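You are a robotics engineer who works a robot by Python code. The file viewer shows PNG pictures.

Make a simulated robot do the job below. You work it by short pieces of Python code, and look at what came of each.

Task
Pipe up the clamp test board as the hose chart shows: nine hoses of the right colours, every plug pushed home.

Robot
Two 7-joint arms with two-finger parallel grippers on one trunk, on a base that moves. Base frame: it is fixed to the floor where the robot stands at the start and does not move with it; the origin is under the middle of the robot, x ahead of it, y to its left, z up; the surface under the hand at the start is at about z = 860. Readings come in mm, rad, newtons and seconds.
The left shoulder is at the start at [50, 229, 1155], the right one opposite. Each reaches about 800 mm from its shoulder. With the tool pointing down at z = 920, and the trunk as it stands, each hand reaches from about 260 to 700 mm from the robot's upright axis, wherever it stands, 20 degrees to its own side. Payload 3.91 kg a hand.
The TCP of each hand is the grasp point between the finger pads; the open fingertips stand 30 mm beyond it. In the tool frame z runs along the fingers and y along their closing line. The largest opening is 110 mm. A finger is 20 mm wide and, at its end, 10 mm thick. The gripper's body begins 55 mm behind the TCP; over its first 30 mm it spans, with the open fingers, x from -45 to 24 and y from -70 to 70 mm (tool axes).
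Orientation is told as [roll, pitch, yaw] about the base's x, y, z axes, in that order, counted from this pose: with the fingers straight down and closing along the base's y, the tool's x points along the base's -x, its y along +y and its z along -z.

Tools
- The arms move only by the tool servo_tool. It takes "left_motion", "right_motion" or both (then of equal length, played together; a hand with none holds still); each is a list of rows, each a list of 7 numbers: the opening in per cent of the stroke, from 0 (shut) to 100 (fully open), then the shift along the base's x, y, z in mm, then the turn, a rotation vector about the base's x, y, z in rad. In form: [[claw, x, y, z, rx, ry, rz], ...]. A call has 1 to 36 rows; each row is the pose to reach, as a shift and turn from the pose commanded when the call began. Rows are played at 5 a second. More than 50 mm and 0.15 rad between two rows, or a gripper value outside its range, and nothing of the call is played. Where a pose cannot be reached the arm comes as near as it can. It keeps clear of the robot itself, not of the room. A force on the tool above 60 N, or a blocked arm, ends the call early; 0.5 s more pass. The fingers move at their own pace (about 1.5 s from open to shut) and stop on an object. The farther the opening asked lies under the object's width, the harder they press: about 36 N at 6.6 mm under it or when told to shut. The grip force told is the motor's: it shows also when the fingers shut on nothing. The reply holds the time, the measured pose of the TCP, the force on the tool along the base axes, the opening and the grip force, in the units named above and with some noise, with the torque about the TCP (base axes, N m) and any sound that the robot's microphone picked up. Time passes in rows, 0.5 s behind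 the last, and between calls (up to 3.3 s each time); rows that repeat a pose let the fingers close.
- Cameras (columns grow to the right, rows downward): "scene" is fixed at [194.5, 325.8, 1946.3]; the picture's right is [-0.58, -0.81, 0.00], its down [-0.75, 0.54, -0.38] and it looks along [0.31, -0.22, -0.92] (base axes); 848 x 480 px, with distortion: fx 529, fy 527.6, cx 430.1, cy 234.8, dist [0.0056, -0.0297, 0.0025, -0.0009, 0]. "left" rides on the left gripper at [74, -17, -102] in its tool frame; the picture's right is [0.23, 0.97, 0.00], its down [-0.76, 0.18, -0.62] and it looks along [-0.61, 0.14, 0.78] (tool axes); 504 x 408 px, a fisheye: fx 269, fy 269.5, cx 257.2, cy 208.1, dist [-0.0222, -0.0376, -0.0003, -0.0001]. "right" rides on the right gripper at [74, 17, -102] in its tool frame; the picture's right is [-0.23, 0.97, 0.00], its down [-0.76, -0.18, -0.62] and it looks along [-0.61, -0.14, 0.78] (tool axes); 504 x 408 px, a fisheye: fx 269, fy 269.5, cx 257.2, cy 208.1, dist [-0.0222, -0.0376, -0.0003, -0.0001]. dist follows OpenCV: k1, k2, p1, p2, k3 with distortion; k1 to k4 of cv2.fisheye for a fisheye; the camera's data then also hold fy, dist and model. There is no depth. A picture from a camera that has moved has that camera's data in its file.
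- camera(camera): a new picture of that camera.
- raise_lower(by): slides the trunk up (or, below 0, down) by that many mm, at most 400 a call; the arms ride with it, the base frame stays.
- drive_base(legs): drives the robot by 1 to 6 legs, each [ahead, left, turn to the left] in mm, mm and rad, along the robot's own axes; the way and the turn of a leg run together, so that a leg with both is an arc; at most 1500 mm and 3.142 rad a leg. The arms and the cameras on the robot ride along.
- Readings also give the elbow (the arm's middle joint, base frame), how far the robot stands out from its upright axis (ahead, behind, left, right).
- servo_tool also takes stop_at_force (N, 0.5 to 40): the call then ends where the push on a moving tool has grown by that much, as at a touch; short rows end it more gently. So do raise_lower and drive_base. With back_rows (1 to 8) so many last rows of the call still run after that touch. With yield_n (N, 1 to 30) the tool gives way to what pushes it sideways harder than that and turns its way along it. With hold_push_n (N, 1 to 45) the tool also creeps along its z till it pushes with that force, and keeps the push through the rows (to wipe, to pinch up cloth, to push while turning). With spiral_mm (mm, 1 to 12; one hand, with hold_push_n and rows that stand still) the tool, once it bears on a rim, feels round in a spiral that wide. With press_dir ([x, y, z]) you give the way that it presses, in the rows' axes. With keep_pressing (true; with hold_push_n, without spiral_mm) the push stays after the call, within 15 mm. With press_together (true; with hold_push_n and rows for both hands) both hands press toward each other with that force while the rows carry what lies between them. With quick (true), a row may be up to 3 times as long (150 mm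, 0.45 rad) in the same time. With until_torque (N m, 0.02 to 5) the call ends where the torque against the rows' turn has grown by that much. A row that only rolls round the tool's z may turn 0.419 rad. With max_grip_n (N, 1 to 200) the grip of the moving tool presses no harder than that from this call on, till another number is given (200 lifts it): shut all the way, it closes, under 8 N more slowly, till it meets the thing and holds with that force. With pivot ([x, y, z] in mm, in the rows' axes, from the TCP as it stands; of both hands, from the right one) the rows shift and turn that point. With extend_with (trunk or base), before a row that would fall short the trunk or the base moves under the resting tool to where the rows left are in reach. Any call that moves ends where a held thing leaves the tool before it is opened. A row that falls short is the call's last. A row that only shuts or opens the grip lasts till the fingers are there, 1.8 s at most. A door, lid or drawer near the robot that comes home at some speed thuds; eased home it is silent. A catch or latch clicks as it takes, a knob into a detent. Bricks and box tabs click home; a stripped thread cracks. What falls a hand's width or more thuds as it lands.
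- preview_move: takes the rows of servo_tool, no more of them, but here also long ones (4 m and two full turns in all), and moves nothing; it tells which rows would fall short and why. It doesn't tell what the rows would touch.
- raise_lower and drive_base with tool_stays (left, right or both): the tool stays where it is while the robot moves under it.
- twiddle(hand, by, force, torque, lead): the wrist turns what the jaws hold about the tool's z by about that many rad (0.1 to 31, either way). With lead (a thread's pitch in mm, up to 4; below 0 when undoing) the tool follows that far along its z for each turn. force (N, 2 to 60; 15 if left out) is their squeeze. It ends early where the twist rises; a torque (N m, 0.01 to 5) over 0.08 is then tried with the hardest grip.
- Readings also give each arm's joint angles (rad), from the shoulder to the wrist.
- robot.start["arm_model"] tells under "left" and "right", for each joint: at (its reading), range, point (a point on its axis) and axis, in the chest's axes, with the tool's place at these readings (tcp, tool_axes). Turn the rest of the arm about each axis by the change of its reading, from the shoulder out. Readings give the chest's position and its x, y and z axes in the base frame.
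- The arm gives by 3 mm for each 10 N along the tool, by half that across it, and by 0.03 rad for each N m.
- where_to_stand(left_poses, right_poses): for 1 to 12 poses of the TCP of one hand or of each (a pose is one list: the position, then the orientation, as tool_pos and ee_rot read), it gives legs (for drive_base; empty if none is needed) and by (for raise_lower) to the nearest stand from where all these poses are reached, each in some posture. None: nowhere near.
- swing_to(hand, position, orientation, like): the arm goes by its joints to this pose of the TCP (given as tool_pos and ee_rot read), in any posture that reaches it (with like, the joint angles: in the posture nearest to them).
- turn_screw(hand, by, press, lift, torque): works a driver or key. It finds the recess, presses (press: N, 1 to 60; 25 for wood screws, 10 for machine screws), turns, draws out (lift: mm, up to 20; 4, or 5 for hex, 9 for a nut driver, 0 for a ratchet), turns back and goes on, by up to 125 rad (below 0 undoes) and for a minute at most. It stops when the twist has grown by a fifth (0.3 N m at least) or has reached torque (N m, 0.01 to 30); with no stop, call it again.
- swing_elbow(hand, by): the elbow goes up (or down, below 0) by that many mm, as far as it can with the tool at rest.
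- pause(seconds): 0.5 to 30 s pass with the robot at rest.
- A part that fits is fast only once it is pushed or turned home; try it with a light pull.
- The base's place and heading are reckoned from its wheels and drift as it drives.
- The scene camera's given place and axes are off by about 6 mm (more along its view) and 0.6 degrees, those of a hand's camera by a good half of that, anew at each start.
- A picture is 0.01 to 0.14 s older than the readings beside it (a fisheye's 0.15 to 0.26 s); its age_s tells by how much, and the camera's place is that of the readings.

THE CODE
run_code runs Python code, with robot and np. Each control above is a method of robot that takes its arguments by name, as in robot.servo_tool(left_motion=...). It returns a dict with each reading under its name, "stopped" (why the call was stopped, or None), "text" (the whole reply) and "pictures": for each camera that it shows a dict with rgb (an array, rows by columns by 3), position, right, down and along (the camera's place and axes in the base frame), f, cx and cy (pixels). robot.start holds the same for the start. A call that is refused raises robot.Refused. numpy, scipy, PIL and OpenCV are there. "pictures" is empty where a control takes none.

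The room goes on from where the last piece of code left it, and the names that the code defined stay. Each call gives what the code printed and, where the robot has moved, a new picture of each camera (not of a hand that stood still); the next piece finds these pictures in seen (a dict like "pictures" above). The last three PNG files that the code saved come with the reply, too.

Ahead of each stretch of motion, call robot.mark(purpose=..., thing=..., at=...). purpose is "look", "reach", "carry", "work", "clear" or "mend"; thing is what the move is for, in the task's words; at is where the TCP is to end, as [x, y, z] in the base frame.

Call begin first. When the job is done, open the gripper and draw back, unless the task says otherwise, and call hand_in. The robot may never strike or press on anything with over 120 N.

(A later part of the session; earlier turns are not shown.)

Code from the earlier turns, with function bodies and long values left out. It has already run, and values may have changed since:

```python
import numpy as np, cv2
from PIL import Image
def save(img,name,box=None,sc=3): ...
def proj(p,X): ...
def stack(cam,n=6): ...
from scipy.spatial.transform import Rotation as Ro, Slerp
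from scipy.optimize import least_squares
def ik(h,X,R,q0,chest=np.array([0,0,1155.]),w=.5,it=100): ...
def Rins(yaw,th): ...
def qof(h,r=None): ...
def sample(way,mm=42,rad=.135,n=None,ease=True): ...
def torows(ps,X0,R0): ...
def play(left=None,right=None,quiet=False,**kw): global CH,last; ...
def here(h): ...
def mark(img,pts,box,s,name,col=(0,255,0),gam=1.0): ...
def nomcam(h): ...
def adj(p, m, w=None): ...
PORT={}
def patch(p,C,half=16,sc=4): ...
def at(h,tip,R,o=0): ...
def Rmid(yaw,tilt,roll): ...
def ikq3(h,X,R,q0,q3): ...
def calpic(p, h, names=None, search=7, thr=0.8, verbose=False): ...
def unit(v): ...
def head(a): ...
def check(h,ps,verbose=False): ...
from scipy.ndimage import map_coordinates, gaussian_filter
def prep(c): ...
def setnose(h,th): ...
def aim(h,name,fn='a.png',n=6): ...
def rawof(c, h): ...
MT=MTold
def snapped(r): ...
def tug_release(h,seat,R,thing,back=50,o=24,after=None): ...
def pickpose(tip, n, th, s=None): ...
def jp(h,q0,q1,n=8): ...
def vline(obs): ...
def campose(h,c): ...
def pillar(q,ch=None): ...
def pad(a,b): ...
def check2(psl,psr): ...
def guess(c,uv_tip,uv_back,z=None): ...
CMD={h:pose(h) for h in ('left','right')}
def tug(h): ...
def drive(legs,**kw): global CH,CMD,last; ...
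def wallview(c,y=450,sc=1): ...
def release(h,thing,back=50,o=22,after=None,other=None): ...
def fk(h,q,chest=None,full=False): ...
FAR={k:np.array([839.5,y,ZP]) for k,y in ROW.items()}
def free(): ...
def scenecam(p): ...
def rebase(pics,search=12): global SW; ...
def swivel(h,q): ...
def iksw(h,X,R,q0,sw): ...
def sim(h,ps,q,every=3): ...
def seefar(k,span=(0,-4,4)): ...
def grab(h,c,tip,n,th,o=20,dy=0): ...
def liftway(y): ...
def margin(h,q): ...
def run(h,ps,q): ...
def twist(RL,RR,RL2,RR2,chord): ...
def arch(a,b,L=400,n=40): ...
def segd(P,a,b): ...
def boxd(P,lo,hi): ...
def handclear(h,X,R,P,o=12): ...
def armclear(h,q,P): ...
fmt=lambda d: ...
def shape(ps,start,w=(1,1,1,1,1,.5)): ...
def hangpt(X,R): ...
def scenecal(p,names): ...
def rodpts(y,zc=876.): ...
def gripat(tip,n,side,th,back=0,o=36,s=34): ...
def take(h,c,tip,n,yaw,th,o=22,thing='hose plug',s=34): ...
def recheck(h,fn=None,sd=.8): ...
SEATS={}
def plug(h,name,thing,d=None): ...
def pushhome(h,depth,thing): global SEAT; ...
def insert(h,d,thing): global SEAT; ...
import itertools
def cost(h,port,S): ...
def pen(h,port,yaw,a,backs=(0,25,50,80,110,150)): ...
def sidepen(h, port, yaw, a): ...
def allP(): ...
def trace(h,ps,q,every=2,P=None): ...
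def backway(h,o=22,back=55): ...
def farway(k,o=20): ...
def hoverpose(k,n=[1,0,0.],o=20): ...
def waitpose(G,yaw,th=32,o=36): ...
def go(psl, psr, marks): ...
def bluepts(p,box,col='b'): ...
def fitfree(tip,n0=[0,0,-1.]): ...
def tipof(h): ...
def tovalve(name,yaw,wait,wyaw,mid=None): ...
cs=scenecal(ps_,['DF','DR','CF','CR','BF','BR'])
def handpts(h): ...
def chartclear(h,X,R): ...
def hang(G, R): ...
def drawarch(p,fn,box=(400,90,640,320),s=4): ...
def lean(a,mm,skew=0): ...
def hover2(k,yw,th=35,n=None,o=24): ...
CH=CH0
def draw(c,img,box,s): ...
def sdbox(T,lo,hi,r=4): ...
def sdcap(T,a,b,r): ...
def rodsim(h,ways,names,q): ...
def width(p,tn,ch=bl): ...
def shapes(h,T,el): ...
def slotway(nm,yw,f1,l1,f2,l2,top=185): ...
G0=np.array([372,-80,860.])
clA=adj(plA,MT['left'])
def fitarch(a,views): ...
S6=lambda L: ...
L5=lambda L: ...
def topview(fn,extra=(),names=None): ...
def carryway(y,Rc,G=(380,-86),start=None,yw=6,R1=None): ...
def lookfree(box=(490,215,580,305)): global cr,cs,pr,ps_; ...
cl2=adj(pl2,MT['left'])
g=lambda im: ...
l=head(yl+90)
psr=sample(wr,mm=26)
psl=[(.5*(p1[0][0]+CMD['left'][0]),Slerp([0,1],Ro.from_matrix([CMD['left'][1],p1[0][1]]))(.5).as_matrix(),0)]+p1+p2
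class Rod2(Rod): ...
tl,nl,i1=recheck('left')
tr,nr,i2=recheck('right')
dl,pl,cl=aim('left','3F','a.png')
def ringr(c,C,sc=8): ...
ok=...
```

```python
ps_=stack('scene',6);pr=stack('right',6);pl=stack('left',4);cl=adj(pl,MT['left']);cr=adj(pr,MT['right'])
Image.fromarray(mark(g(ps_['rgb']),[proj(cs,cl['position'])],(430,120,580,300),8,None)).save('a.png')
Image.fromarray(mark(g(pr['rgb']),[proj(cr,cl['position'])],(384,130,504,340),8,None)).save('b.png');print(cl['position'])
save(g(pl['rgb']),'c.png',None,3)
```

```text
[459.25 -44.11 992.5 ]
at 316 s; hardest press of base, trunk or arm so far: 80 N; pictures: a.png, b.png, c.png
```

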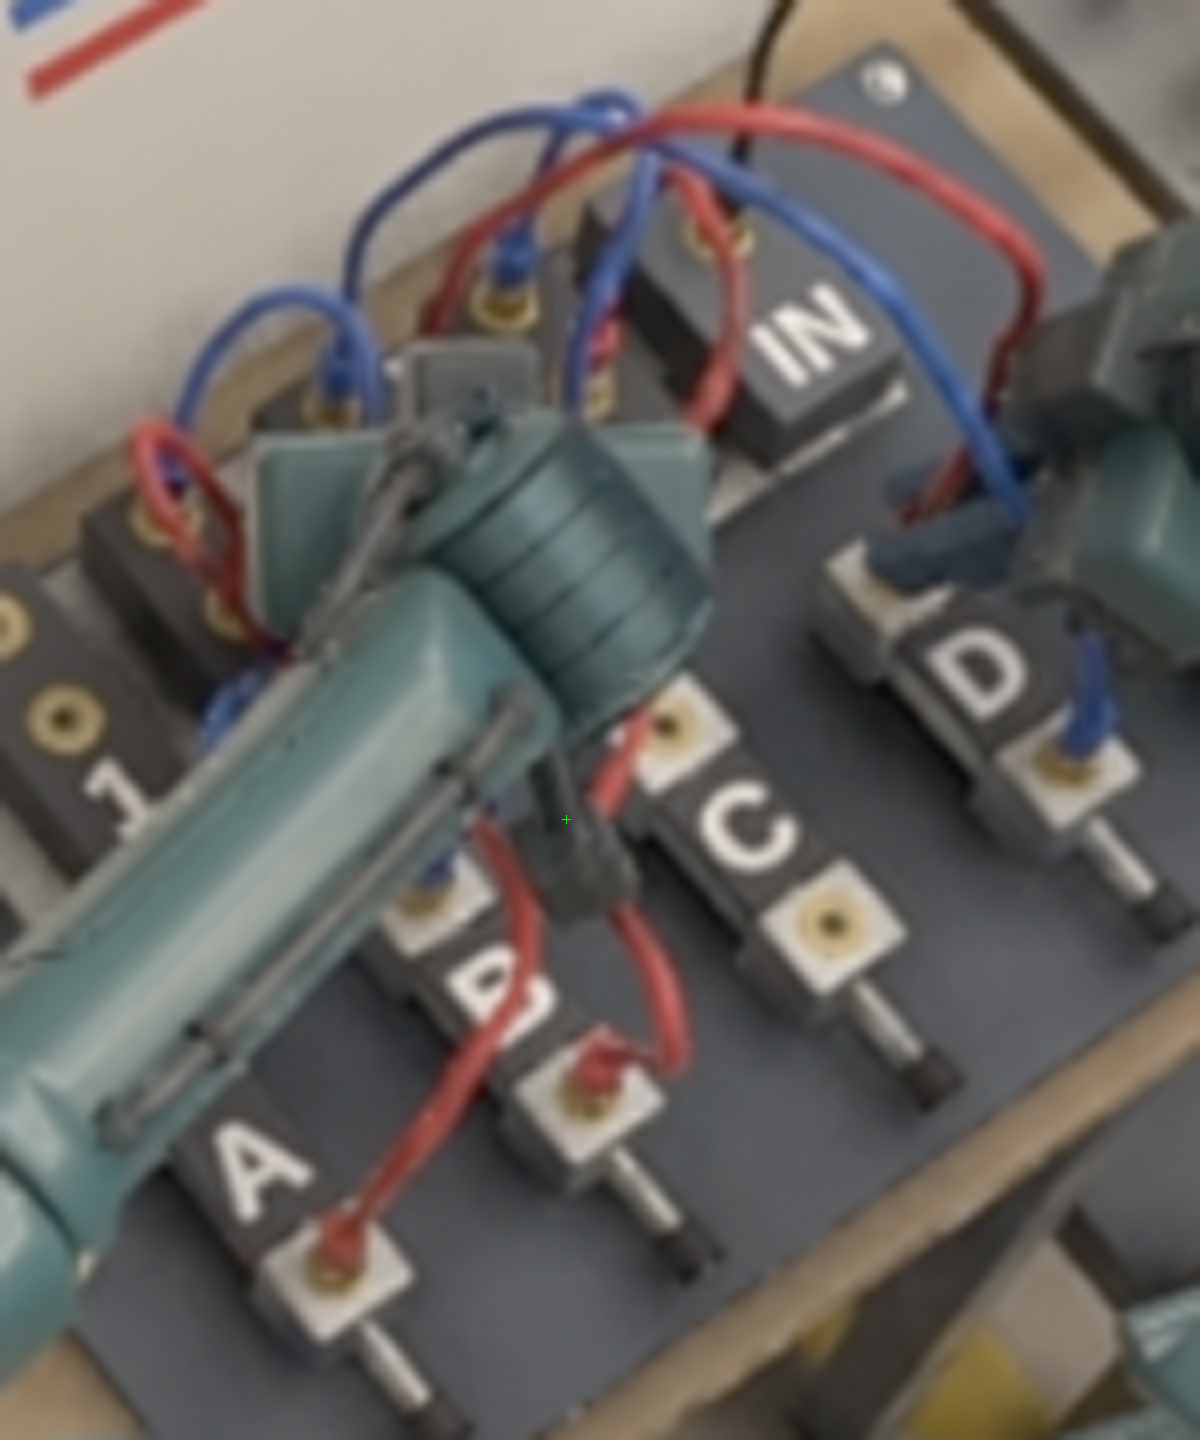

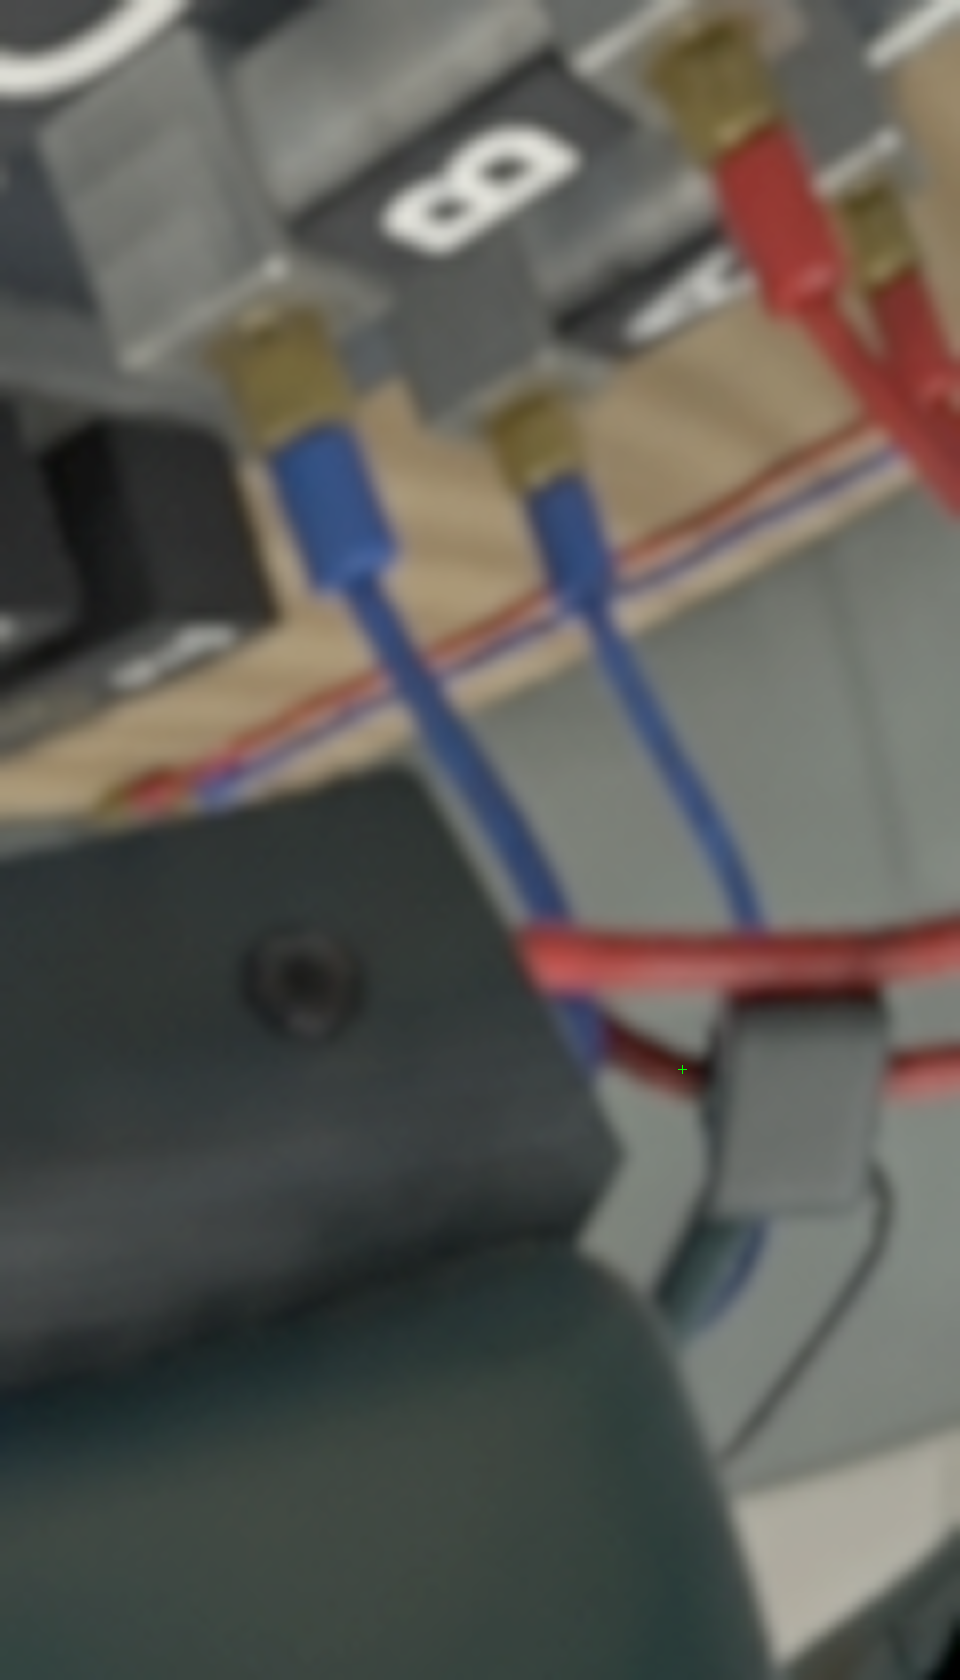

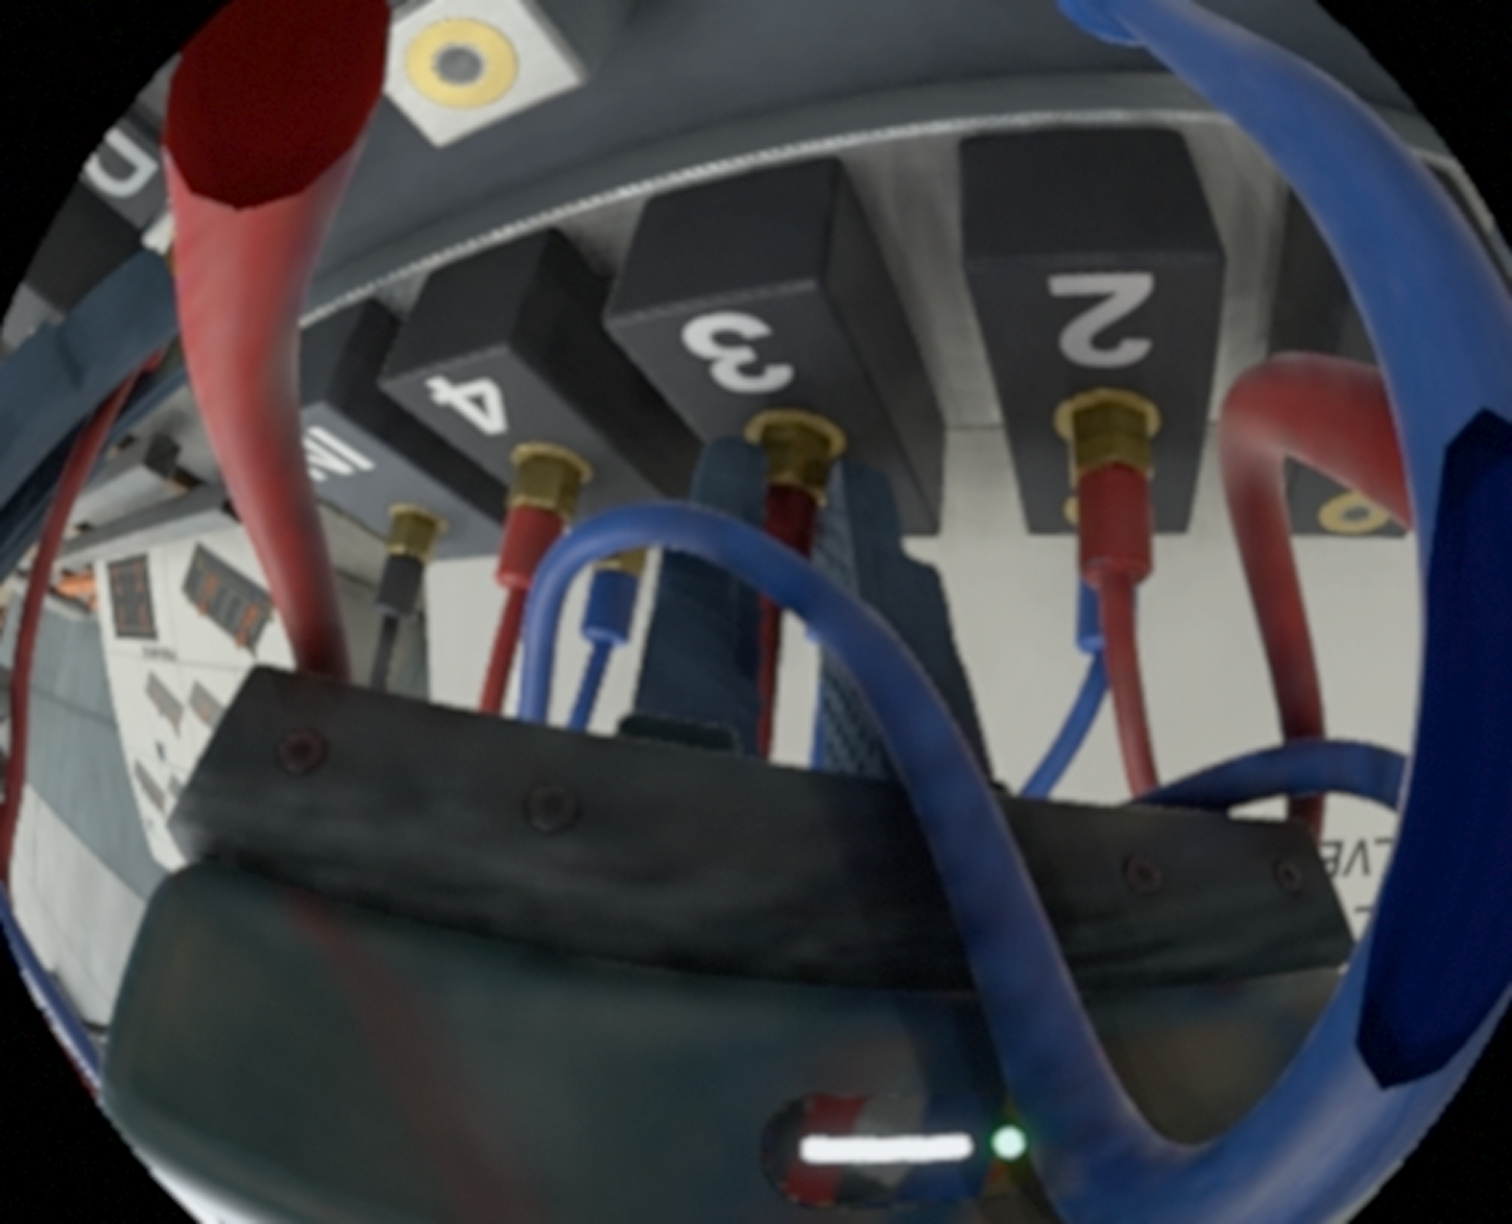

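```python
seat,R=SEATS['left'];wl=backway('left',back=40)+[(seat-R[:,2]*50+l*12+[0,0,70],R,22),(np.array([548,-55,1130.]),R,22),(np.array([552,-20,1190.]),Rmid(-25,40,-12),24)]
pA=[wl[0]]*2+sample(wl,mm=32,ease=False);qa=trace('left',pA,qof('left'),3)
n9=unit(N9);hv,pk=hover2(9,9,35,n9,o=30)
wB=[wl[-1],(np.array([590,150,1190.]),Rmid(-5,50,-62),26),(np.array([645,265,1130.]),Rmid(10,58,-110),28)]
pB=sample(wB,mm=47,ease=False);qb=trace('left',pB,qa,3)
for q3 in (-1.7,-2.1):
    qc,e=ikq3('left',*hv[:2],np.array([1.4,1.12,q3,.55,.1,.5,-1.2]),q3);qd,e2=ikq3('left',*pk[:2],qc,q3);print('hover',qc,e,'pick',qd,e2)
def jway(q0,q1,n,o):
    u=np.arange(1,n+1)/n;return [(*fk('left',q0+(q1-q0)*s),o) for s in u]
qc,e=ikq3('left',*hv[:2],np.array([1.4,1.12,-1.9,.55,.1,.5,-1.2]),-1.9)
pJ=jway(qb,qc,12,30)
for X,R,o in pJ: print(X.round(),np.round(R[:,2],2).tolist(),'max x %.0f y %.0f minz %.0f'%(*(X+handpts('left')@R.T).max(0)[:2],(X+handpts('left')@R.T)[:,2].min()))
```

```text
0 [566. -89. 949.] [ 1.55  1.2  -1.7   2.26  0.99 -1.04  0.91] e0 m0.25 dq0.02 el [ 386.  255. 1140.] neck -34
  3 [547. -73. 999.] [ 1.66  1.3  -1.63  2.35  1.16 -1.14  0.85] e0 m0.16 dq0.11 el [ 363.  272. 1153.] body -14
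  6 [ 549.  -61. 1085.] [ 1.84  1.3  -1.49  2.29  1.45 -1.31  0.73] e0 m0.22 dq0.09 el [ 358.  274. 1174.] fing 1
  9 [ 550.  -38. 1167.] [ 2.    1.29 -1.38  2.2   1.59 -1.49  0.6 ] e0 m0.31 dq0.07 el [ 354.  274. 1192.] fing 49
  10 [ 552.  -20. 1190.] [ 2.04  1.31 -1.35  2.18  1.6  -1.53  0.52] e0 m0.34 dq0.08 el [ 347.  279. 1193.] fing 68
  0 [ 558.   16. 1190.] [ 2.04  1.4  -1.35  2.17  1.57 -1.54  0.31] e0 m0.34 dq0.20 el [ 326.  292. 1182.] fing 65
  3 [ 579.  113. 1190.] [ 2.03  1.61 -1.36  2.12  1.44 -1.5  -0.28] e0 m0.39 dq0.19 el [ 273.  315. 1152.] body 123
  6 [ 604.  189. 1183.] [ 2.    1.72 -1.39  2.03  1.31 -1.38 -0.8 ] e0 m0.48 dq0.16 el [ 243.  323. 1138.] body 144
  9 [ 634.  249. 1146.] [ 1.91  1.8  -1.49  1.95  1.14 -1.15 -1.2 ] e0 m0.56 dq0.12 el [ 222.  326. 1130.] body 182
  10 [ 645.  265. 1130.] [ 1.88  1.81 -1.53  1.92  1.07 -1.05 -1.3 ] e0 m0.59 dq0.10 el [ 217.  326. 1130.] body 198
hover [ 1.28  1.22 -1.7   0.53 -0.62  0.42 -0.77] 5.311587159151049e-13 pick [ 1.13  0.99 -1.7   0.13 -0.25  0.54 -1.07] 1.2564779794498417
hover [ 1.45  1.2  -2.1   0.53 -0.25  0.39 -0.92] 4.180755250459912e-13 pick [ 1.17  0.98 -2.1   0.13  0.15  0.53 -1.12] 1.257370430890692
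[ 676.  295. 1129.] [0.86, 0.22, -0.46] max x 714 y 377 minz 1092
[ 703.  322. 1126.] [0.88, 0.28, -0.38] max x 741 y 398 minz 1081
[ 727.  346. 1120.] [0.89, 0.32, -0.31] max x 765 y 416 minz 1069
[ 747.  365. 1112.] [0.91, 0.35, -0.25] max x 785 y 432 minz 1056
[ 765.  380. 1101.] [0.92, 0.34, -0.2] max x 802 y 445 minz 1041
[ 780.  391. 1086.] [0.93, 0.32, -0.17] max x 817 y 454 minz 1025
[ 792.  398. 1067.] [0.94, 0.28, -0.17] max x 827 y 460 minz 1008
[ 800.  403. 1043.] [0.95, 0.24, -0.2] max x 836 y 464 minz 989
[ 803.  408. 1015.] [0.95, 0.19, -0.26] max x 840 y 465 minz 969
[802. 413. 984.] [0.93, 0.15, -0.35] max x 838 y 466 minz 949
[794. 420. 951.] [0.88, 0.13, -0.45] max x 829 y 473 minz 926
[780. 430. 919.] [0.81, 0.13, -0.57] max x 814 y 482 minz 893
at 316 s; hardest press of base, trunk or arm so far: 80 N; pictures: none, as the robot has not moved
```

```python
CH0=CH.copy();CH=CH0+[0,0,-110]
for k,nn,yw in ((9,N9,4),(8,N8,4)):
    hv,pk=hover2(k,yw,35,unit(nn),o=28);qc,e=ikq3('left',*hv[:2],np.array([1.5,1.12,-1.9,.6,-.6,.55,-.6]),-1.9);qd,e2=ik('left',*pk[:2],qc,CH);print(k,'hover',qc,'pick',qd,e,e2)
    Rc=Rmid(-42,50,-75);w=carryway(FAR[k][1],Rc,G=(372,-84),start=(pk[0],pk[1],0),yw=0);ps=shape(sample(w,mm=47,rad=.14,ease=False),w[0])
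    q=trace('left',ps,qd,3);print('pillar',min(pillar(ik('left',X,R,q,CH)[0]) for X,R,o in ps[-3:]))
    nm='1R' if k==9 else '1F';R2=Rins(-75,35);q=trace('left',sample([w[-1],at('left',PORT[nm]+[0,10,190],Rmid(-70,37,-8)),at('left',PORT[nm]+[0,0,60],R2),at('left',PORT[nm]-[0,0,24],R2)]),q,4)
    print('twist',twist(Rc,Rins(45,32),R2,Rins(5,32),45))
q,_=ik('right',*waitpose(G0,45)[:2],np.array([1.8,-.04,-1.8,2.26,-2.13,1.06,-1.77]),CH);print('R wait',q)
for nm in ('CR','CF'):
    trace('right',sample([waitpose(G0,45),gripat(G0,[0,0,-1.],head(45),32),at('right',[378,-95,925],Rins(30,32)),at('right',PORT[nm]+[-20,0,25],Rins(8,32)),at('right',PORT[nm]-[0,0,24],Rins(8,32))],mm=30),q,3)
CH=CH0
```

```text
9 hover [ 1.71  1.28 -1.9   0.56 -0.85  0.65 -0.68] pick [ 1.52  1.22 -1.82  0.48 -0.68  0.61 -0.8 ] 1.0546519366151816e-12 0.0021579568898761462
  0 [787. 428. 885.] [ 1.57  1.24 -1.84  0.51 -0.72  0.61 -0.76] e0 m0.48 dq0.04 el [ 376.  263. 1029.] up 134
  3 [761. 414. 952.] [ 1.9   1.42 -1.9   0.83 -1.16  0.69 -0.28] e0 m0.66 dq0.21 el [ 328.  293. 1051.] up 165
  6 [ 705.  370. 1062.] [ 2.19  1.57 -1.7   1.16 -1.54  1.08  0.29] e0 m0.78 dq0.17 el [ 285.  311. 1045.] up 182
  9 [ 635.  331. 1170.] [ 2.4   1.53 -1.5   1.23 -1.58  1.51  0.66] e0 m0.50 dq0.14 el [ 288.  310. 1060.] up 183
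  12 [ 563.  307. 1268.] [ 2.62  1.34 -1.37  1.03 -1.57  1.9   0.93] e0 m0.11 dq0.11 el [ 305.  293. 1116.] up 181
  15 [ 504.  226. 1312.] [ 2.78  1.28 -1.45  1.16 -1.3   2.01  1.36] e0 m0.00 dq0.17 el [ 298.  288. 1138.] up 184
  18 [ 468.   98. 1316.] [ 2.75  1.24 -1.44  1.52 -1.1   1.86  1.86] e0 m0.14 dq0.16 el [ 303.  283. 1146.] up 183
  21 [ 468.   -6. 1285.] [ 2.7   1.16 -1.49  1.78 -1.09  1.67  2.21] e0 m0.27 dq0.09 el [ 317.  268. 1164.] fing 165
  24 [ 478.  -38. 1250.] [ 2.64  1.17 -1.52  1.91 -1.13  1.56  2.31] e0 m0.32 dq0.03 el [ 323.  267. 1159.] fing 134
  25 [ 478.  -38. 1246.] [ 2.64  1.18 -1.52  1.92 -1.13  1.55  2.32] e0 m0.33 dq0.01 el [ 323.  268. 1157.] fing 130
pillar 178.76171255037826
  0 [ 497.  -24. 1245.] [ 2.62  1.18 -1.54  1.85 -1.12  1.57  2.3 ] e0 m0.35 dq0.07 el [ 326.  268. 1154.] fing 121
  4 [ 591.   36. 1196.] [ 2.45  1.17 -1.67  1.48 -1.04  1.65  2.34] e0 m0.36 dq0.07 el [ 346.  262. 1141.] fing 85
  8 [ 614.   38. 1076.] [ 2.26  1.29 -1.79  1.58 -0.99  1.51  2.47] e0 m0.50 dq0.08 el [ 345.  276. 1099.] fing 40
  12 [614.  35. 937.] [ 2.06  1.41 -1.94  1.75 -1.06  1.21  2.38] e0 m0.63 dq0.03 el [ 329.  292. 1061.] fing 48
twist -95.26516939298078
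8 hover [ 1.77  1.35 -1.9   0.82 -1.14  0.57 -0.38] pick [ 1.61  1.31 -1.87  0.76 -0.98  0.48 -0.48] 2.3820845698353767e-13 0.0016567889899030107
  0 [792. 389. 885.] [ 1.64  1.32 -1.88  0.79 -1.02  0.5  -0.45] e0 m0.69 dq0.04 el [ 357.  277. 1036.] up 148
  3 [765. 380. 952.] [ 1.89  1.46 -1.85  1.   -1.36  0.67 -0.06] e0 m0.71 dq0.16 el [ 318.  298. 1047.] up 169
  6 [ 704.  352. 1063.] [ 2.13  1.58 -1.64  1.24 -1.58  1.08  0.37] e0 m0.84 dq0.14 el [ 282.  313. 1043.] up 183
  9 [ 632.  327. 1174.] [ 2.35  1.53 -1.43  1.24 -1.59  1.53  0.68] e0 m0.48 dq0.15 el [ 288.  309. 1060.] up 183
  12 [ 560.  305. 1271.] [ 2.58  1.33 -1.3   1.03 -1.58  1.92  0.94] e0 m0.09 dq0.11 el [ 308.  291. 1117.] up 180
  15 [ 503.  223. 1313.] [ 2.78  1.28 -1.44  1.17 -1.3   2.01  1.37] e0 m0.00 dq0.17 el [ 298.  288. 1138.] up 184
  18 [ 468.   96. 1315.] [ 2.75  1.24 -1.44  1.53 -1.1   1.86  1.87] e0 m0.14 dq0.16 el [ 304.  282. 1146.] up 183
  21 [ 468.   -6. 1285.] [ 2.69  1.16 -1.48  1.78 -1.09  1.67  2.21] e0 m0.27 dq0.09 el [ 317.  267. 1164.] fing 165
  24 [ 478.  -38. 1250.] [ 2.64  1.17 -1.52  1.91 -1.13  1.56  2.31] e0 m0.33 dq0.03 el [ 324.  267. 1159.] fing 134
  25 [ 478.  -38. 1246.] [ 2.64  1.18 -1.52  1.92 -1.13  1.55  2.32] e0 m0.33 dq0.01 el [ 323.  268. 1156.] fing 130
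pillar 178.85087908959082
  0 [ 492.  -24. 1245.] [ 2.62  1.18 -1.54  1.86 -1.12  1.58  2.31] e0 m0.35 dq0.06 el [ 325.  269. 1153.] fing 122
  4 [ 561.   36. 1196.] [ 2.49  1.23 -1.65  1.59 -1.03  1.67  2.41] e0 m0.33 dq0.04 el [ 334.  272. 1132.] fing 77
  8 [ 579.   39. 1076.] [ 2.31  1.37 -1.79  1.72 -0.99  1.53  2.55] e0 m0.45 dq0.08 el [ 325.  290. 1087.] fing 25
  12 [579.  35. 937.] [ 2.12  1.51 -1.95  1.89 -1.11  1.23  2.45] e0 m0.56 dq0.04 el [ 303.  305. 1049.] body 21
twist -95.26516939298078
R wait [ 1.96 -0.01 -1.5   2.23 -1.77  1.2  -1.83]
  0 [ 335. -116.  935.] [ 1.94 -0.04 -1.54  2.19 -1.8   1.18 -1.83] e0 m0.33 dq0.04 el [ 350. -471. 1148.] body 70
  3 [365. -93. 943.] [ 1.96 -0.12 -1.54  2.03 -1.78  1.22 -1.8 ] e0 m0.28 dq0.07 el [ 351. -444. 1152.] fing 50
  6 [ 398. -113.  979.] [ 2.04 -0.11 -1.5   1.93 -1.69  1.35 -1.64] e0 m0.29 dq0.06 el [ 341. -444. 1175.] fing 36
  9 [ 470. -124.  960.] [ 2.   -0.15 -1.61  1.72 -1.73  1.36 -1.62] e0 m0.25 dq0.05 el [ 348. -435. 1160.] body -12
  11 [ 480. -124.  925.] [ 1.94 -0.16 -1.68  1.71 -1.8   1.31 -1.59] e0 m0.24 dq0.02 el [ 355. -432. 1143.] body 1
  0 [ 335. -116.  935.] [ 1.94 -0.04 -1.54  2.19 -1.8   1.18 -1.83] e0 m0.33 dq0.04 el [ 350. -471. 1148.] body 70
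  3 [366. -93. 946.] [ 1.96 -0.12 -1.53  2.03 -1.77  1.23 -1.79] e0 m0.28 dq0.07 el [ 351. -444. 1153.] fing 50
  6 [ 375. -115.  978.] [ 2.07 -0.13 -1.48  1.99 -1.67  1.39 -1.53] e0 m0.28 dq0.11 el [ 337. -439. 1183.] fing 48
  9 [ 404. -123.  934.] [ 2.02 -0.17 -1.62  1.93 -1.75  1.38 -1.37] e0 m0.23 dq0.07 el [ 345. -426. 1167.] body 25
  10 [ 407. -123.  925.] [ 2.01 -0.18 -1.64  1.93 -1.78  1.37 -1.37] e0 m0.22 dq0.02 el [ 348. -425. 1162.] body 19
at 316 s; hardest press of base, trunk or arm so far: 80 N; pictures: none, as the robot has not moved
```

```python
G0=np.array([374,-82,860.]);wp=waitpose(G0,32,o=40);wp=(wp[0]+[0,0,110],wp[1],wp[2])
wr=backway('right',back=125)+[(np.array([362,-210,1062.]),Rins(36,32),30),wp];psr=[wr[0]]*2+sample(wr,mm=28);trace('right',psr,qof('right'),3)
pA=[wl[0]]*2+sample(wl,mm=26)
if check('left',pA)&check('right',psr)&check2(pA,psr):
    robot.mark(purpose='clear',thing='red hose',at=list(map(float,pA[-1][0])));r=play(pA,psr)
```

```text
0 [ 481. -213.  936.] [ 1.73  0.22 -1.88  1.97 -2.05  0.94 -2.04] e0 m0.54 dq0.01 el [ 344. -551. 1188.] body -20
  3 [ 472. -233.  972.] [ 1.81  0.3  -1.83  2.05 -1.95  0.97 -2.09] e0 m0.47 dq0.06 el [ 328. -573. 1211.] body -14
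  6 [ 433. -250. 1037.] [ 1.95  0.41 -1.72  2.2  -1.77  1.05 -2.09] e0 m0.32 dq0.05 el [ 299. -598. 1251.] fing 14
  9 [ 369. -217. 1061.] [ 2.04  0.32 -1.62  2.33 -1.71  1.11 -1.9 ] e0 m0.19 dq0.08 el [ 302. -570. 1282.] fing 52
  12 [ 328. -150. 1060.] [ 2.11  0.02 -1.55  2.27 -1.71  1.18 -1.6 ] e0 m0.24 dq0.10 el [ 324. -483. 1305.] fing 99
  14 [ 319. -116. 1055.] [ 2.13 -0.11 -1.54  2.19 -1.72  1.2  -1.52] e0 m0.29 dq0.03 el [ 328. -440. 1308.] fing 105
left 14 rows; err 0.0 pillar 170 elbow z min 1140 end q [ 2.04  1.31 -1.35  2.18  1.6  -1.52  0.52] el [ 346.  279. 1193.] | every row is in reach
right 15 rows; err 0.0 pillar 1000000000 elbow z min 1188 end q [ 2.13 -0.11 -1.54  2.19 -1.72  1.2  -1.52] el [ 328. -440. 1308.] | right hand would fall short: row 12, 13, 14, 15 (row 12: the arm would meet the robot's body; short by 13.0 mm and 0.017 rad; no clear posture reaches the last pose from here; it does with the base -71.0 mm ahead and 71.0 to the left; it does with the tool turned by [0.07, 0.489, 0.192] rad about the base axes; with extend_with the robot looks for a place from which the rows are in reach)
15 right hand would fall short: row 12, 13, 14, 15 (row 12: the arm would meet the robot's body; short by 13.0 mm and 0.017 rad; no clear posture reaches the last pose from here; it does with the base -71.0 mm ahead and 71.0 to the left; it does with the tool turned by [0.07, 0.489, 0.192] rad about the base axes; with extend_with the robot looks for a place from which the rows are in reach)
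at 316 s; hardest press of base, trunk or arm so far: 80 N; pictures: scene
```

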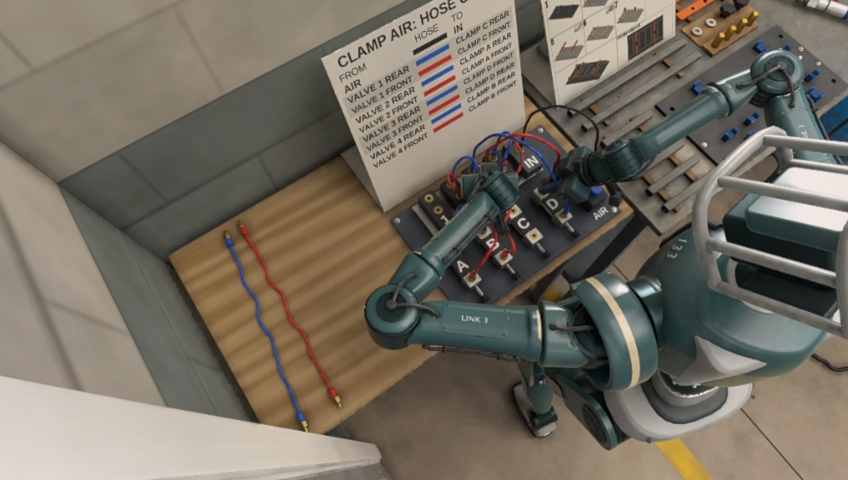

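```python
def pv(h,way):
    t=robot.preview_move(**{h+'_motion':torows(sample(way,mm=45,ease=False),*CMD[h])})['text'];return 'ok' if 'every row' in t else t[t.find('row'):][:110]
U=np.array([0,0,110.]);sh=lambda p:(p[0]+U,p[1],p[2])
base=backway('right',back=125)+[(np.array([368,-215,1062.]),Rins(45,32),30)]
for yw in (40,50,60):
    print(yw,'wait',pv('right',base+[sh(waitpose(G0,yw))]))
    for G in ([374,-82,860],[356,-90,855]): print('   grip',G,pv('right',base+[sh(gripat(G,[0,0,-1.],head(yw),32,back=20)),sh(gripat(G,[0,0,-1.],head(yw),32))]))
for yw in (5,15,25):
    print(yw,'C',pv('right',base+[sh(at('right',[385,-105,925],Rins(yw+15,32))),sh(at('right',PORT['CF']+[0,0,20],Rins(yw,32))),sh(at('right',PORT['CF']-[0,0,24],Rins(yw,32)))]))
```

```text
40 wait row 6, 7 (row 6: the arm would meet the robot's body; short by 4.0 mm and 0.0 rad; no clear posture reaches th
   grip [374, -82, 860] ok
   grip [356, -90, 855] row 7, 8 (row 7: the arm would meet the robot's body; short by 23.0 mm and 0.017 rad; the last pose is in reac
50 wait ok
   grip [374, -82, 860] ok
   grip [356, -90, 855] ok
60 wait ok
   grip [374, -82, 860] ok
   grip [356, -90, 855] ok
5 C row 8, 9 (row 8: the arm would meet the robot's body; short by 21.0 mm and 0.14 rad; another posture of the ar
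15 C ok
25 C ok
at 316 s; hardest press of base, trunk or arm so far: 80 N; pictures: scene
```

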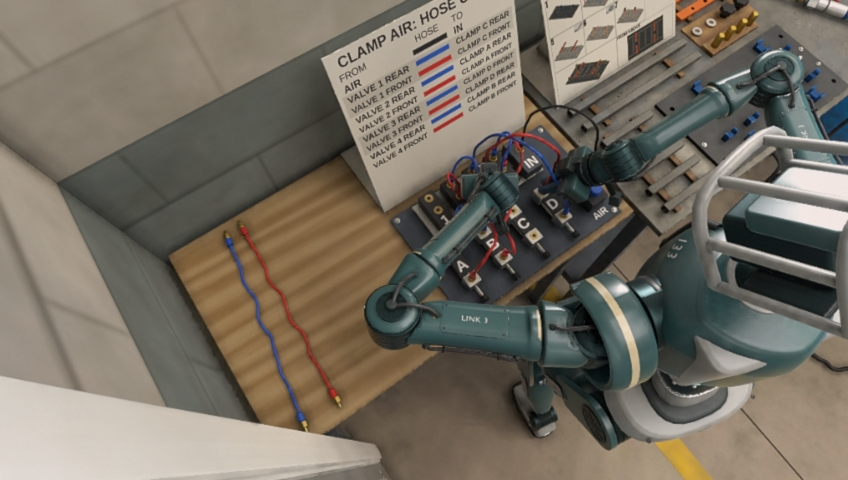

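```python
wp=sh(waitpose(G0,52,o=40));wr=base+[wp];psr=[wr[0]]*2+sample(wr,mm=28)
if check('left',pA)&check('right',psr)&check2(pA,psr):
    robot.mark(purpose='clear',thing='red hose',at=list(map(float,pA[-1][0])));r=play(pA,psr)
```

```text
left 14 rows; err 0.0 pillar 170 elbow z min 1140 end q [ 2.04  1.31 -1.35  2.18  1.6  -1.52  0.52] el [ 346.  279. 1193.] | every row is in reach
right 14 rows; err 0.0 pillar 1000000000 elbow z min 1188 end q [ 2.03  0.07 -1.57  2.23 -1.7   1.03 -2.  ] el [ 333. -499. 1282.] | every row is in reach
14 every row is in reach
t 319.4 stopped: None
left [ 552.9  -20.2 1190. ] F [0.2, 1.0, 0.1] T [-0.04, -0.01, -0.02] w 23.9 g 0.0 q [ 2.06  1.31 -1.38  2.17  1.6  -1.52  0.52] el [ 344.  280. 1197.]
right [ 333.4 -131.7 1054.4] F [-0.4, 0.6, -0.1] T [0.03, 0.02, 0.0] w 40.1 g 0.1 q [ 2.02  0.06 -1.57  2.23 -1.71  1.04 -1.99] el [ 332. -498. 1284.]
  >> left joints allow a turn about the tool's z of: [3.491, -2.443]
  >> right joints allow a turn about the tool's z of: [0.0, -1.047]
  >> hardest press of base, trunk or arm so far: 80 N
  >> stops so far: 1
at 319 s; hardest press of base, trunk or arm so far: 80 N; pictures: scene, right, left
```

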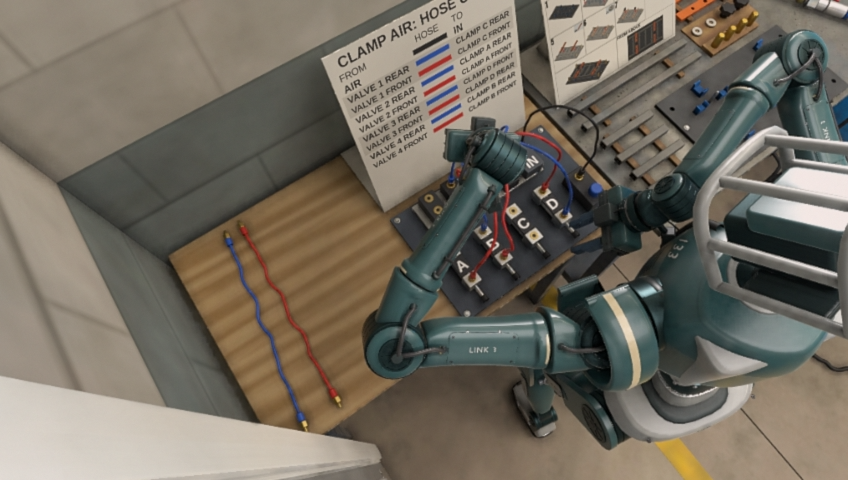

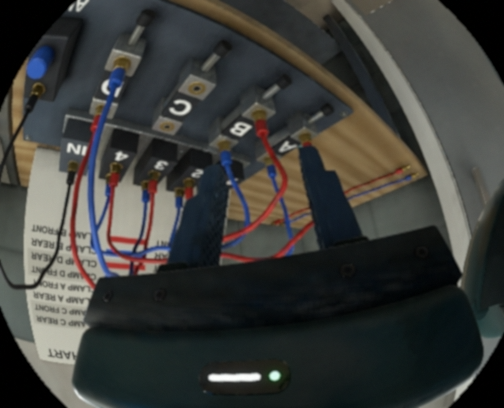

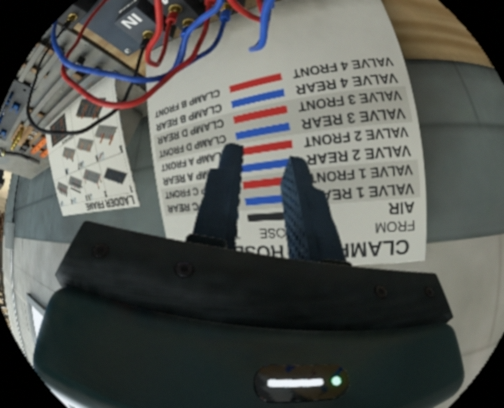

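```python
plB=stack('left',4);clB=adj(plB,MT['left']);prB=stack('right',4);crB,_=calpic(prB,'right',free())
hv,pk=hover2(9,4,35,unit(N9),o=28);hvU=sh(hv)
qc,e=ikq3('left',*hvU[:2],np.array([1.7,1.28,-1.9,.56,-.85,.65,-.68]),-1.8)
for wb in ((np.array([630,245,1170.]),Rmid(8,56,-105),28),(np.array([615,215,1185.]),Rmid(5,54,-90),28)):
    wB=[here('left'),(np.array([585,130,1192.]),Rmid(-7,49,-55),26),wb];pB=sample(wB,mm=47,ease=False);qb,_,_,_,_=run('left',pB,qof('left'))
    D=[(*fk('left',qb+(qc-qb)*s),28) for s in np.linspace(0,1,13)];off=hvU[0]-D[-1][0];D[-1]=hvU
    pJ=sample(D,mm=45,rad=.13,ease=True);ps=pB+pJ
    print(len(ps),'max x y',np.max([(X+handpts('left')@R.T).max(0) for X,R,o in ps],0).round());q=trace('left',pJ,qb,2);check('left',ps)
```

```text
28 max x y [ 843.  487. 1306.]
  0 [ 646.  261. 1178.] [ 1.95  1.75 -1.48  1.89  1.09 -1.16 -1.25] e0 m0.62 dq0.07 el [ 234.  323. 1136.] body 204
  2 [ 695.  314. 1203.] [ 1.93  1.69 -1.53  1.72  0.83 -0.92 -1.17] e0 m0.80 dq0.13 el [ 252.  320. 1143.] up 225
  4 [ 733.  357. 1224.] [ 1.89  1.62 -1.58  1.52  0.55 -0.66 -1.11] e0 m0.94 dq0.14 el [ 271.  315. 1149.] up 220
  6 [ 764.  379. 1231.] [ 1.85  1.56 -1.63  1.33  0.27 -0.39 -1.02] e0 m0.94 dq0.14 el [ 291.  309. 1153.] up 215
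  8 [ 789.  385. 1216.] [ 1.77  1.49 -1.63  1.15  0.02 -0.15 -0.97] e0 m0.93 dq0.12 el [ 309.  302. 1155.] up 208
  10 [ 806.  387. 1182.] [ 1.87  1.43 -1.84  0.99 -0.08  0.07 -1.  ] e0 m0.73 dq0.13 el [ 325.  294. 1161.] up 202
  12 [ 810.  393. 1135.] [ 1.93  1.37 -2.03  0.85 -0.26  0.26 -0.92] e0 m0.53 dq0.10 el [ 339.  286. 1167.] up 197
  14 [ 805.  407. 1084.] [ 1.93  1.31 -2.17  0.7  -0.39  0.43 -0.86] e0 m0.40 dq0.08 el [ 354.  277. 1171.] up 190
  16 [ 785.  428. 1037.] [ 1.9   1.25 -2.3   0.58 -0.5   0.58 -0.79] e0 m0.27 dq0.08 el [ 368.  267. 1171.] up 183
  17 [ 780.  433. 1029.] [ 1.89  1.24 -2.32  0.55 -0.52  0.61 -0.78] e0 m0.25 dq0.03 el [ 370.  266. 1171.] up 181
left 28 rows; err 0.0 pillar 123 elbow z min 1134 end q [ 1.89  1.24 -2.32  0.55 -0.52  0.61 -0.78] el [ 370.  266. 1171.] | every row is in reach
29 max x y [ 847.  487. 1309.]
  0 [ 633.  231. 1193.] [ 1.99  1.72 -1.44  1.95  1.15 -1.26 -1.  ] e0 m0.57 dq0.07 el [ 242.  322. 1139.] body 180
  2 [ 686.  284. 1217.] [ 1.96  1.67 -1.49  1.77  0.9  -1.02 -0.96] e0 m0.74 dq0.13 el [ 258.  319. 1145.] up 223
  4 [ 727.  330. 1238.] [ 1.92  1.61 -1.54  1.59  0.64 -0.77 -0.92] e0 m0.92 dq0.13 el [ 274.  314. 1151.] up 219
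  6 [ 757.  360. 1248.] [ 1.87  1.56 -1.58  1.41  0.38 -0.52 -0.88] e0 m0.98 dq0.13 el [ 291.  309. 1155.] up 215
  8 [ 781.  373. 1241.] [ 1.82  1.5  -1.61  1.25  0.15 -0.29 -0.86] e0 m0.96 dq0.11 el [ 306.  303. 1157.] up 210
  10 [ 801.  378. 1217.] [ 1.78  1.45 -1.65  1.09  0.01 -0.08 -0.91] e0 m0.91 dq0.10 el [ 320.  297. 1158.] up 204
  12 [ 813.  382. 1179.] [ 1.88  1.4  -1.86  0.95 -0.13  0.11 -0.91] e0 m0.70 dq0.13 el [ 333.  290. 1164.] up 199
  14 [ 814.  390. 1132.] [ 1.92  1.36 -2.03  0.82 -0.29  0.28 -0.86] e0 m0.54 dq0.08 el [ 344.  283. 1168.] up 195
  16 [ 806.  406. 1083.] [ 1.91  1.3  -2.15  0.69 -0.42  0.44 -0.82] e0 m0.41 dq0.08 el [ 356.  275. 1170.] up 189
  18 [ 785.  428. 1037.] [ 1.89  1.25 -2.28  0.58 -0.52  0.59 -0.78] e0 m0.29 dq0.07 el [ 368.  267. 1171.] up 182
  19 [ 780.  433. 1029.] [ 1.88  1.25 -2.29  0.55 -0.54  0.61 -0.77] e0 m0.27 dq0.03 el [ 370.  266. 1170.] up 181
left 29 rows; err 0.0 pillar 124 elbow z min 1137 end q [ 1.88  1.25 -2.29  0.55 -0.54  0.61 -0.77] el [ 370.  266. 1170.] | every row is in reach
at 319 s; hardest press of base, trunk or arm so far: 80 N; pictures: scene
```

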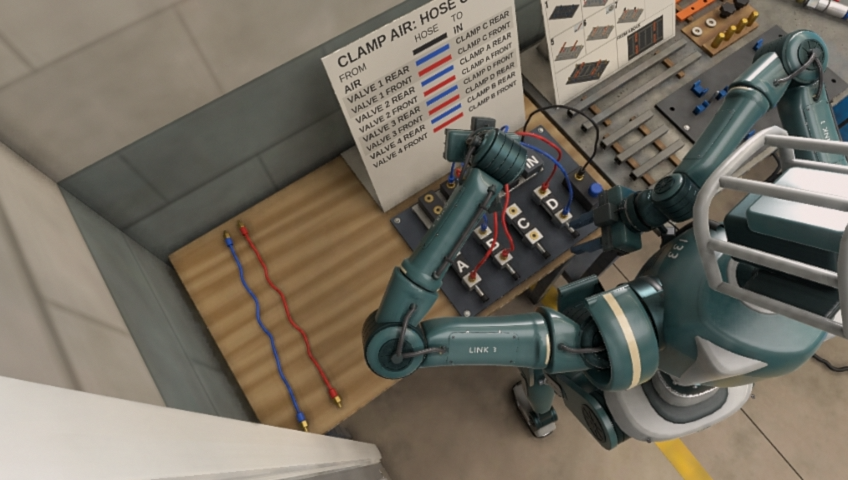

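```python
wb=(np.array([635,255,1135.]),Rmid(8,56,-112),28)
wB=[here('left'),(np.array([585,130,1188.]),Rmid(-7,49,-55),26),wb];pB=sample(wB,mm=47,ease=False);qb,_,_,_,_=run('left',pB,qof('left'))
ss=np.linspace(0,1,13);D=[(*fk('left',qb+(qc-qb)*s),28) for s in ss];D=[(X-np.array([26,0,28])*np.sin(np.pi*s**1.5),R,o) for (X,R,o),s in zip(D,ss)];D[-1]=hvU
pJ=sample(D,mm=45,rad=.13,ease=True);pB=[(.5*(pB[0][0]+CMD['left'][0]),Slerp([0,1],Ro.from_matrix([CMD['left'][1],pB[0][1]]))(.5).as_matrix(),24)]+pB;ps=pB+pJ
mx=np.max([(X+handpts('left')@R.T).max(0) for X,R,o in ps],0).round();print(len(ps),mx);q=trace('left',pJ,qb,2)
if check('left',ps) and mx[0]<825 and q[5]>0:
    robot.mark(purpose='reach',thing='blue hose',at=list(map(float,pk[0])));r=play(ps)
```

```text
29 [ 821.  487. 1303.]
  0 [ 650.  271. 1142.] [ 1.91  1.8  -1.54  1.9   1.05 -1.04 -1.36] e0 m0.61 dq0.07 el [ 220.  325. 1131.] body 210
  2 [ 691.  322. 1164.] [ 1.9   1.75 -1.61  1.74  0.78 -0.81 -1.26] e0 m0.77 dq0.14 el [ 235.  323. 1136.] up 228
  4 [ 721.  362. 1180.] [ 1.89  1.71 -1.69  1.58  0.47 -0.55 -1.13] e0 m0.86 dq0.17 el [ 249.  321. 1139.] up 225
  6 [ 744.  382. 1180.] [ 1.91  1.66 -1.81  1.41  0.07 -0.31 -0.93] e0 m0.76 dq0.20 el [ 263.  318. 1141.] up 222
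  8 [ 764.  387. 1159.] [ 2.02  1.6  -2.    1.25 -0.63 -0.11 -0.4 ] e0 m0.56 dq0.44 el [ 279.  313. 1144.] up 217
  10 [ 780.  390. 1124.] [ 2.42  1.5  -2.57  1.09 -2.61 -0.13  1.5 ] e0 m0.00 dq0.73 el [ 300.  305. 1161.] up 212
  12 [ 789.  399. 1085.] [ 2.21  1.37 -2.57  0.88 -2.86 -0.3   1.76] e6 m0.00 dq0.13 el [ 331.  290. 1177.] up 203
  13 [ 789.  407. 1067.] [ 2.06  1.3  -2.57  0.73 -2.86 -0.42  1.81] e14 m0.00 dq0.15 el [ 352.  277. 1178.] up 193
  14 [ 788.  417. 1049.] [ 1.83  1.17 -2.57  0.43 -2.86 -0.64  1.94] e19 m0.00 dq0.31 el [ 387.  252. 1166.] up 169
  15 [ 783.  428. 1034.] [ 1.55  1.03 -2.57  0.03 -2.86 -0.87  2.11] e14 m0.00 dq0.39 el [ 417.  224. 1128.] up 133
  16 [ 780.  433. 1029.] [ 1.54  1.04 -2.57  0.03 -2.86 -0.88  2.1 ] e15 m0.00 dq0.01 el [ 415.  225. 1126.] up 133
left 29 rows; err 18.9 pillar 122 elbow z min 1126 end q [ 1.54  1.04 -2.57  0.03 -2.86 -0.88  2.1 ] el [ 415.  225. 1126.] | left hand would fall short: row 22 (row 22: the arm can't take that pose from this posture; short by 6.0 mm and 0.035 rad; another posture of the arm reaches the last pose; with extend_with the robot looks for a place from which the rows are in reach)
at 319 s; hardest press of base, trunk or arm so far: 80 N; pictures: scene
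```

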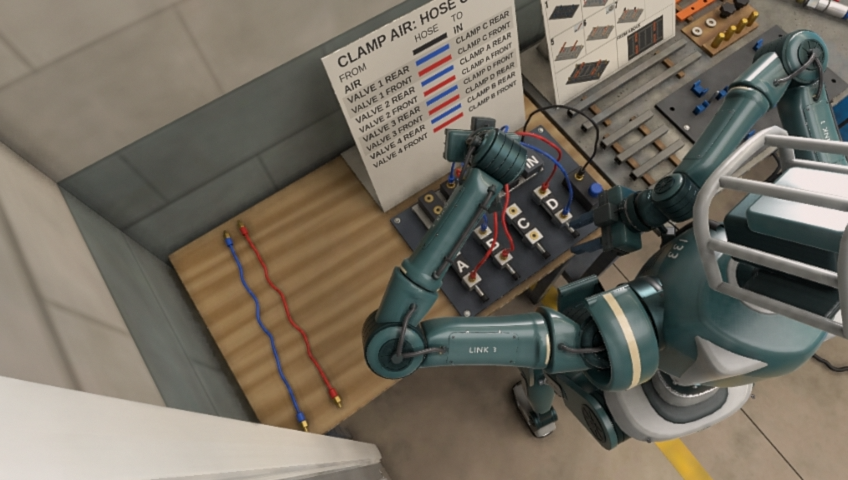

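```python
from scipy.interpolate import PchipInterpolator as Pc
def flipway(v1,v2):
    Q=Pc([0,.38,.68,1],np.array([qb,v1,v2,qc]))(np.linspace(0,1,25));D=[(*fk('left',q),28) for q in Q];D[-1]=hvU;return sample(D,mm=45,rad=.13,ease=True)
res=[]
for q1,q4a,q4b,q5a,q5b in itertools.product((1.65,1.8),(1.6,1.75),(1.2,1.4),(.5,.3),(.1,-.15)):
    v1=np.array([q1,1.62,-1.55,q4a,q5a,-.35,-1.15]);v2=np.array([q1-.05,1.45,-1.62,q4b,q5b,.22,-1.0]);pJ=flipway(v1,v2);ps=pB+pJ
    mx=np.max([(X+handpts('left')@R.T).max(0) for X,R,o in pJ],0);okk=0
    for d3 in (-.3,0,.3):
        q0,_=ikq3('left',*pB[-1][:2],qb,qb[2]+d3);q,me,mm,j,dq=run('left',pJ,q0);okk+=(q[5]>0 and me<.5 and dq<.3)
    res.append((okk,-round(mx[0]),len(pJ),(q1,q4a,q4b,q5a,q5b),pJ))
res.sort(key=lambda r:(-r[0],-r[1]))
for r_ in res[:8]: print(r_[:4],robot.preview_move(left_motion=torows(pB+r_[4],*CMD['left']))['text'][:60])
```

```text
(np.int64(3), -850, 17, (1.65, 1.6, 1.2, 0.5, 0.1)) every row is in reach
(np.int64(3), -851, 17, (1.65, 1.6, 1.2, 0.3, 0.1)) every row is in reach
(np.int64(3), -851, 19, (1.65, 1.6, 1.4, 0.5, 0.1)) every row is in reach
(np.int64(3), -851, 19, (1.8, 1.75, 1.2, 0.5, -0.15)) every row is in reach
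(np.int64(3), -851, 18, (1.8, 1.75, 1.2, 0.3, -0.15)) every row is in reach
(np.int64(3), -852, 19, (1.65, 1.6, 1.4, 0.3, 0.1)) every row is in reach
(np.int64(3), -852, 19, (1.8, 1.75, 1.2, 0.3, 0.1)) every row is in reach
(np.int64(3), -853, 19, (1.8, 1.6, 1.2, 0.3, 0.1)) every row is in reach
at 319 s; hardest press of base, trunk or arm so far: 80 N; pictures: scene
```

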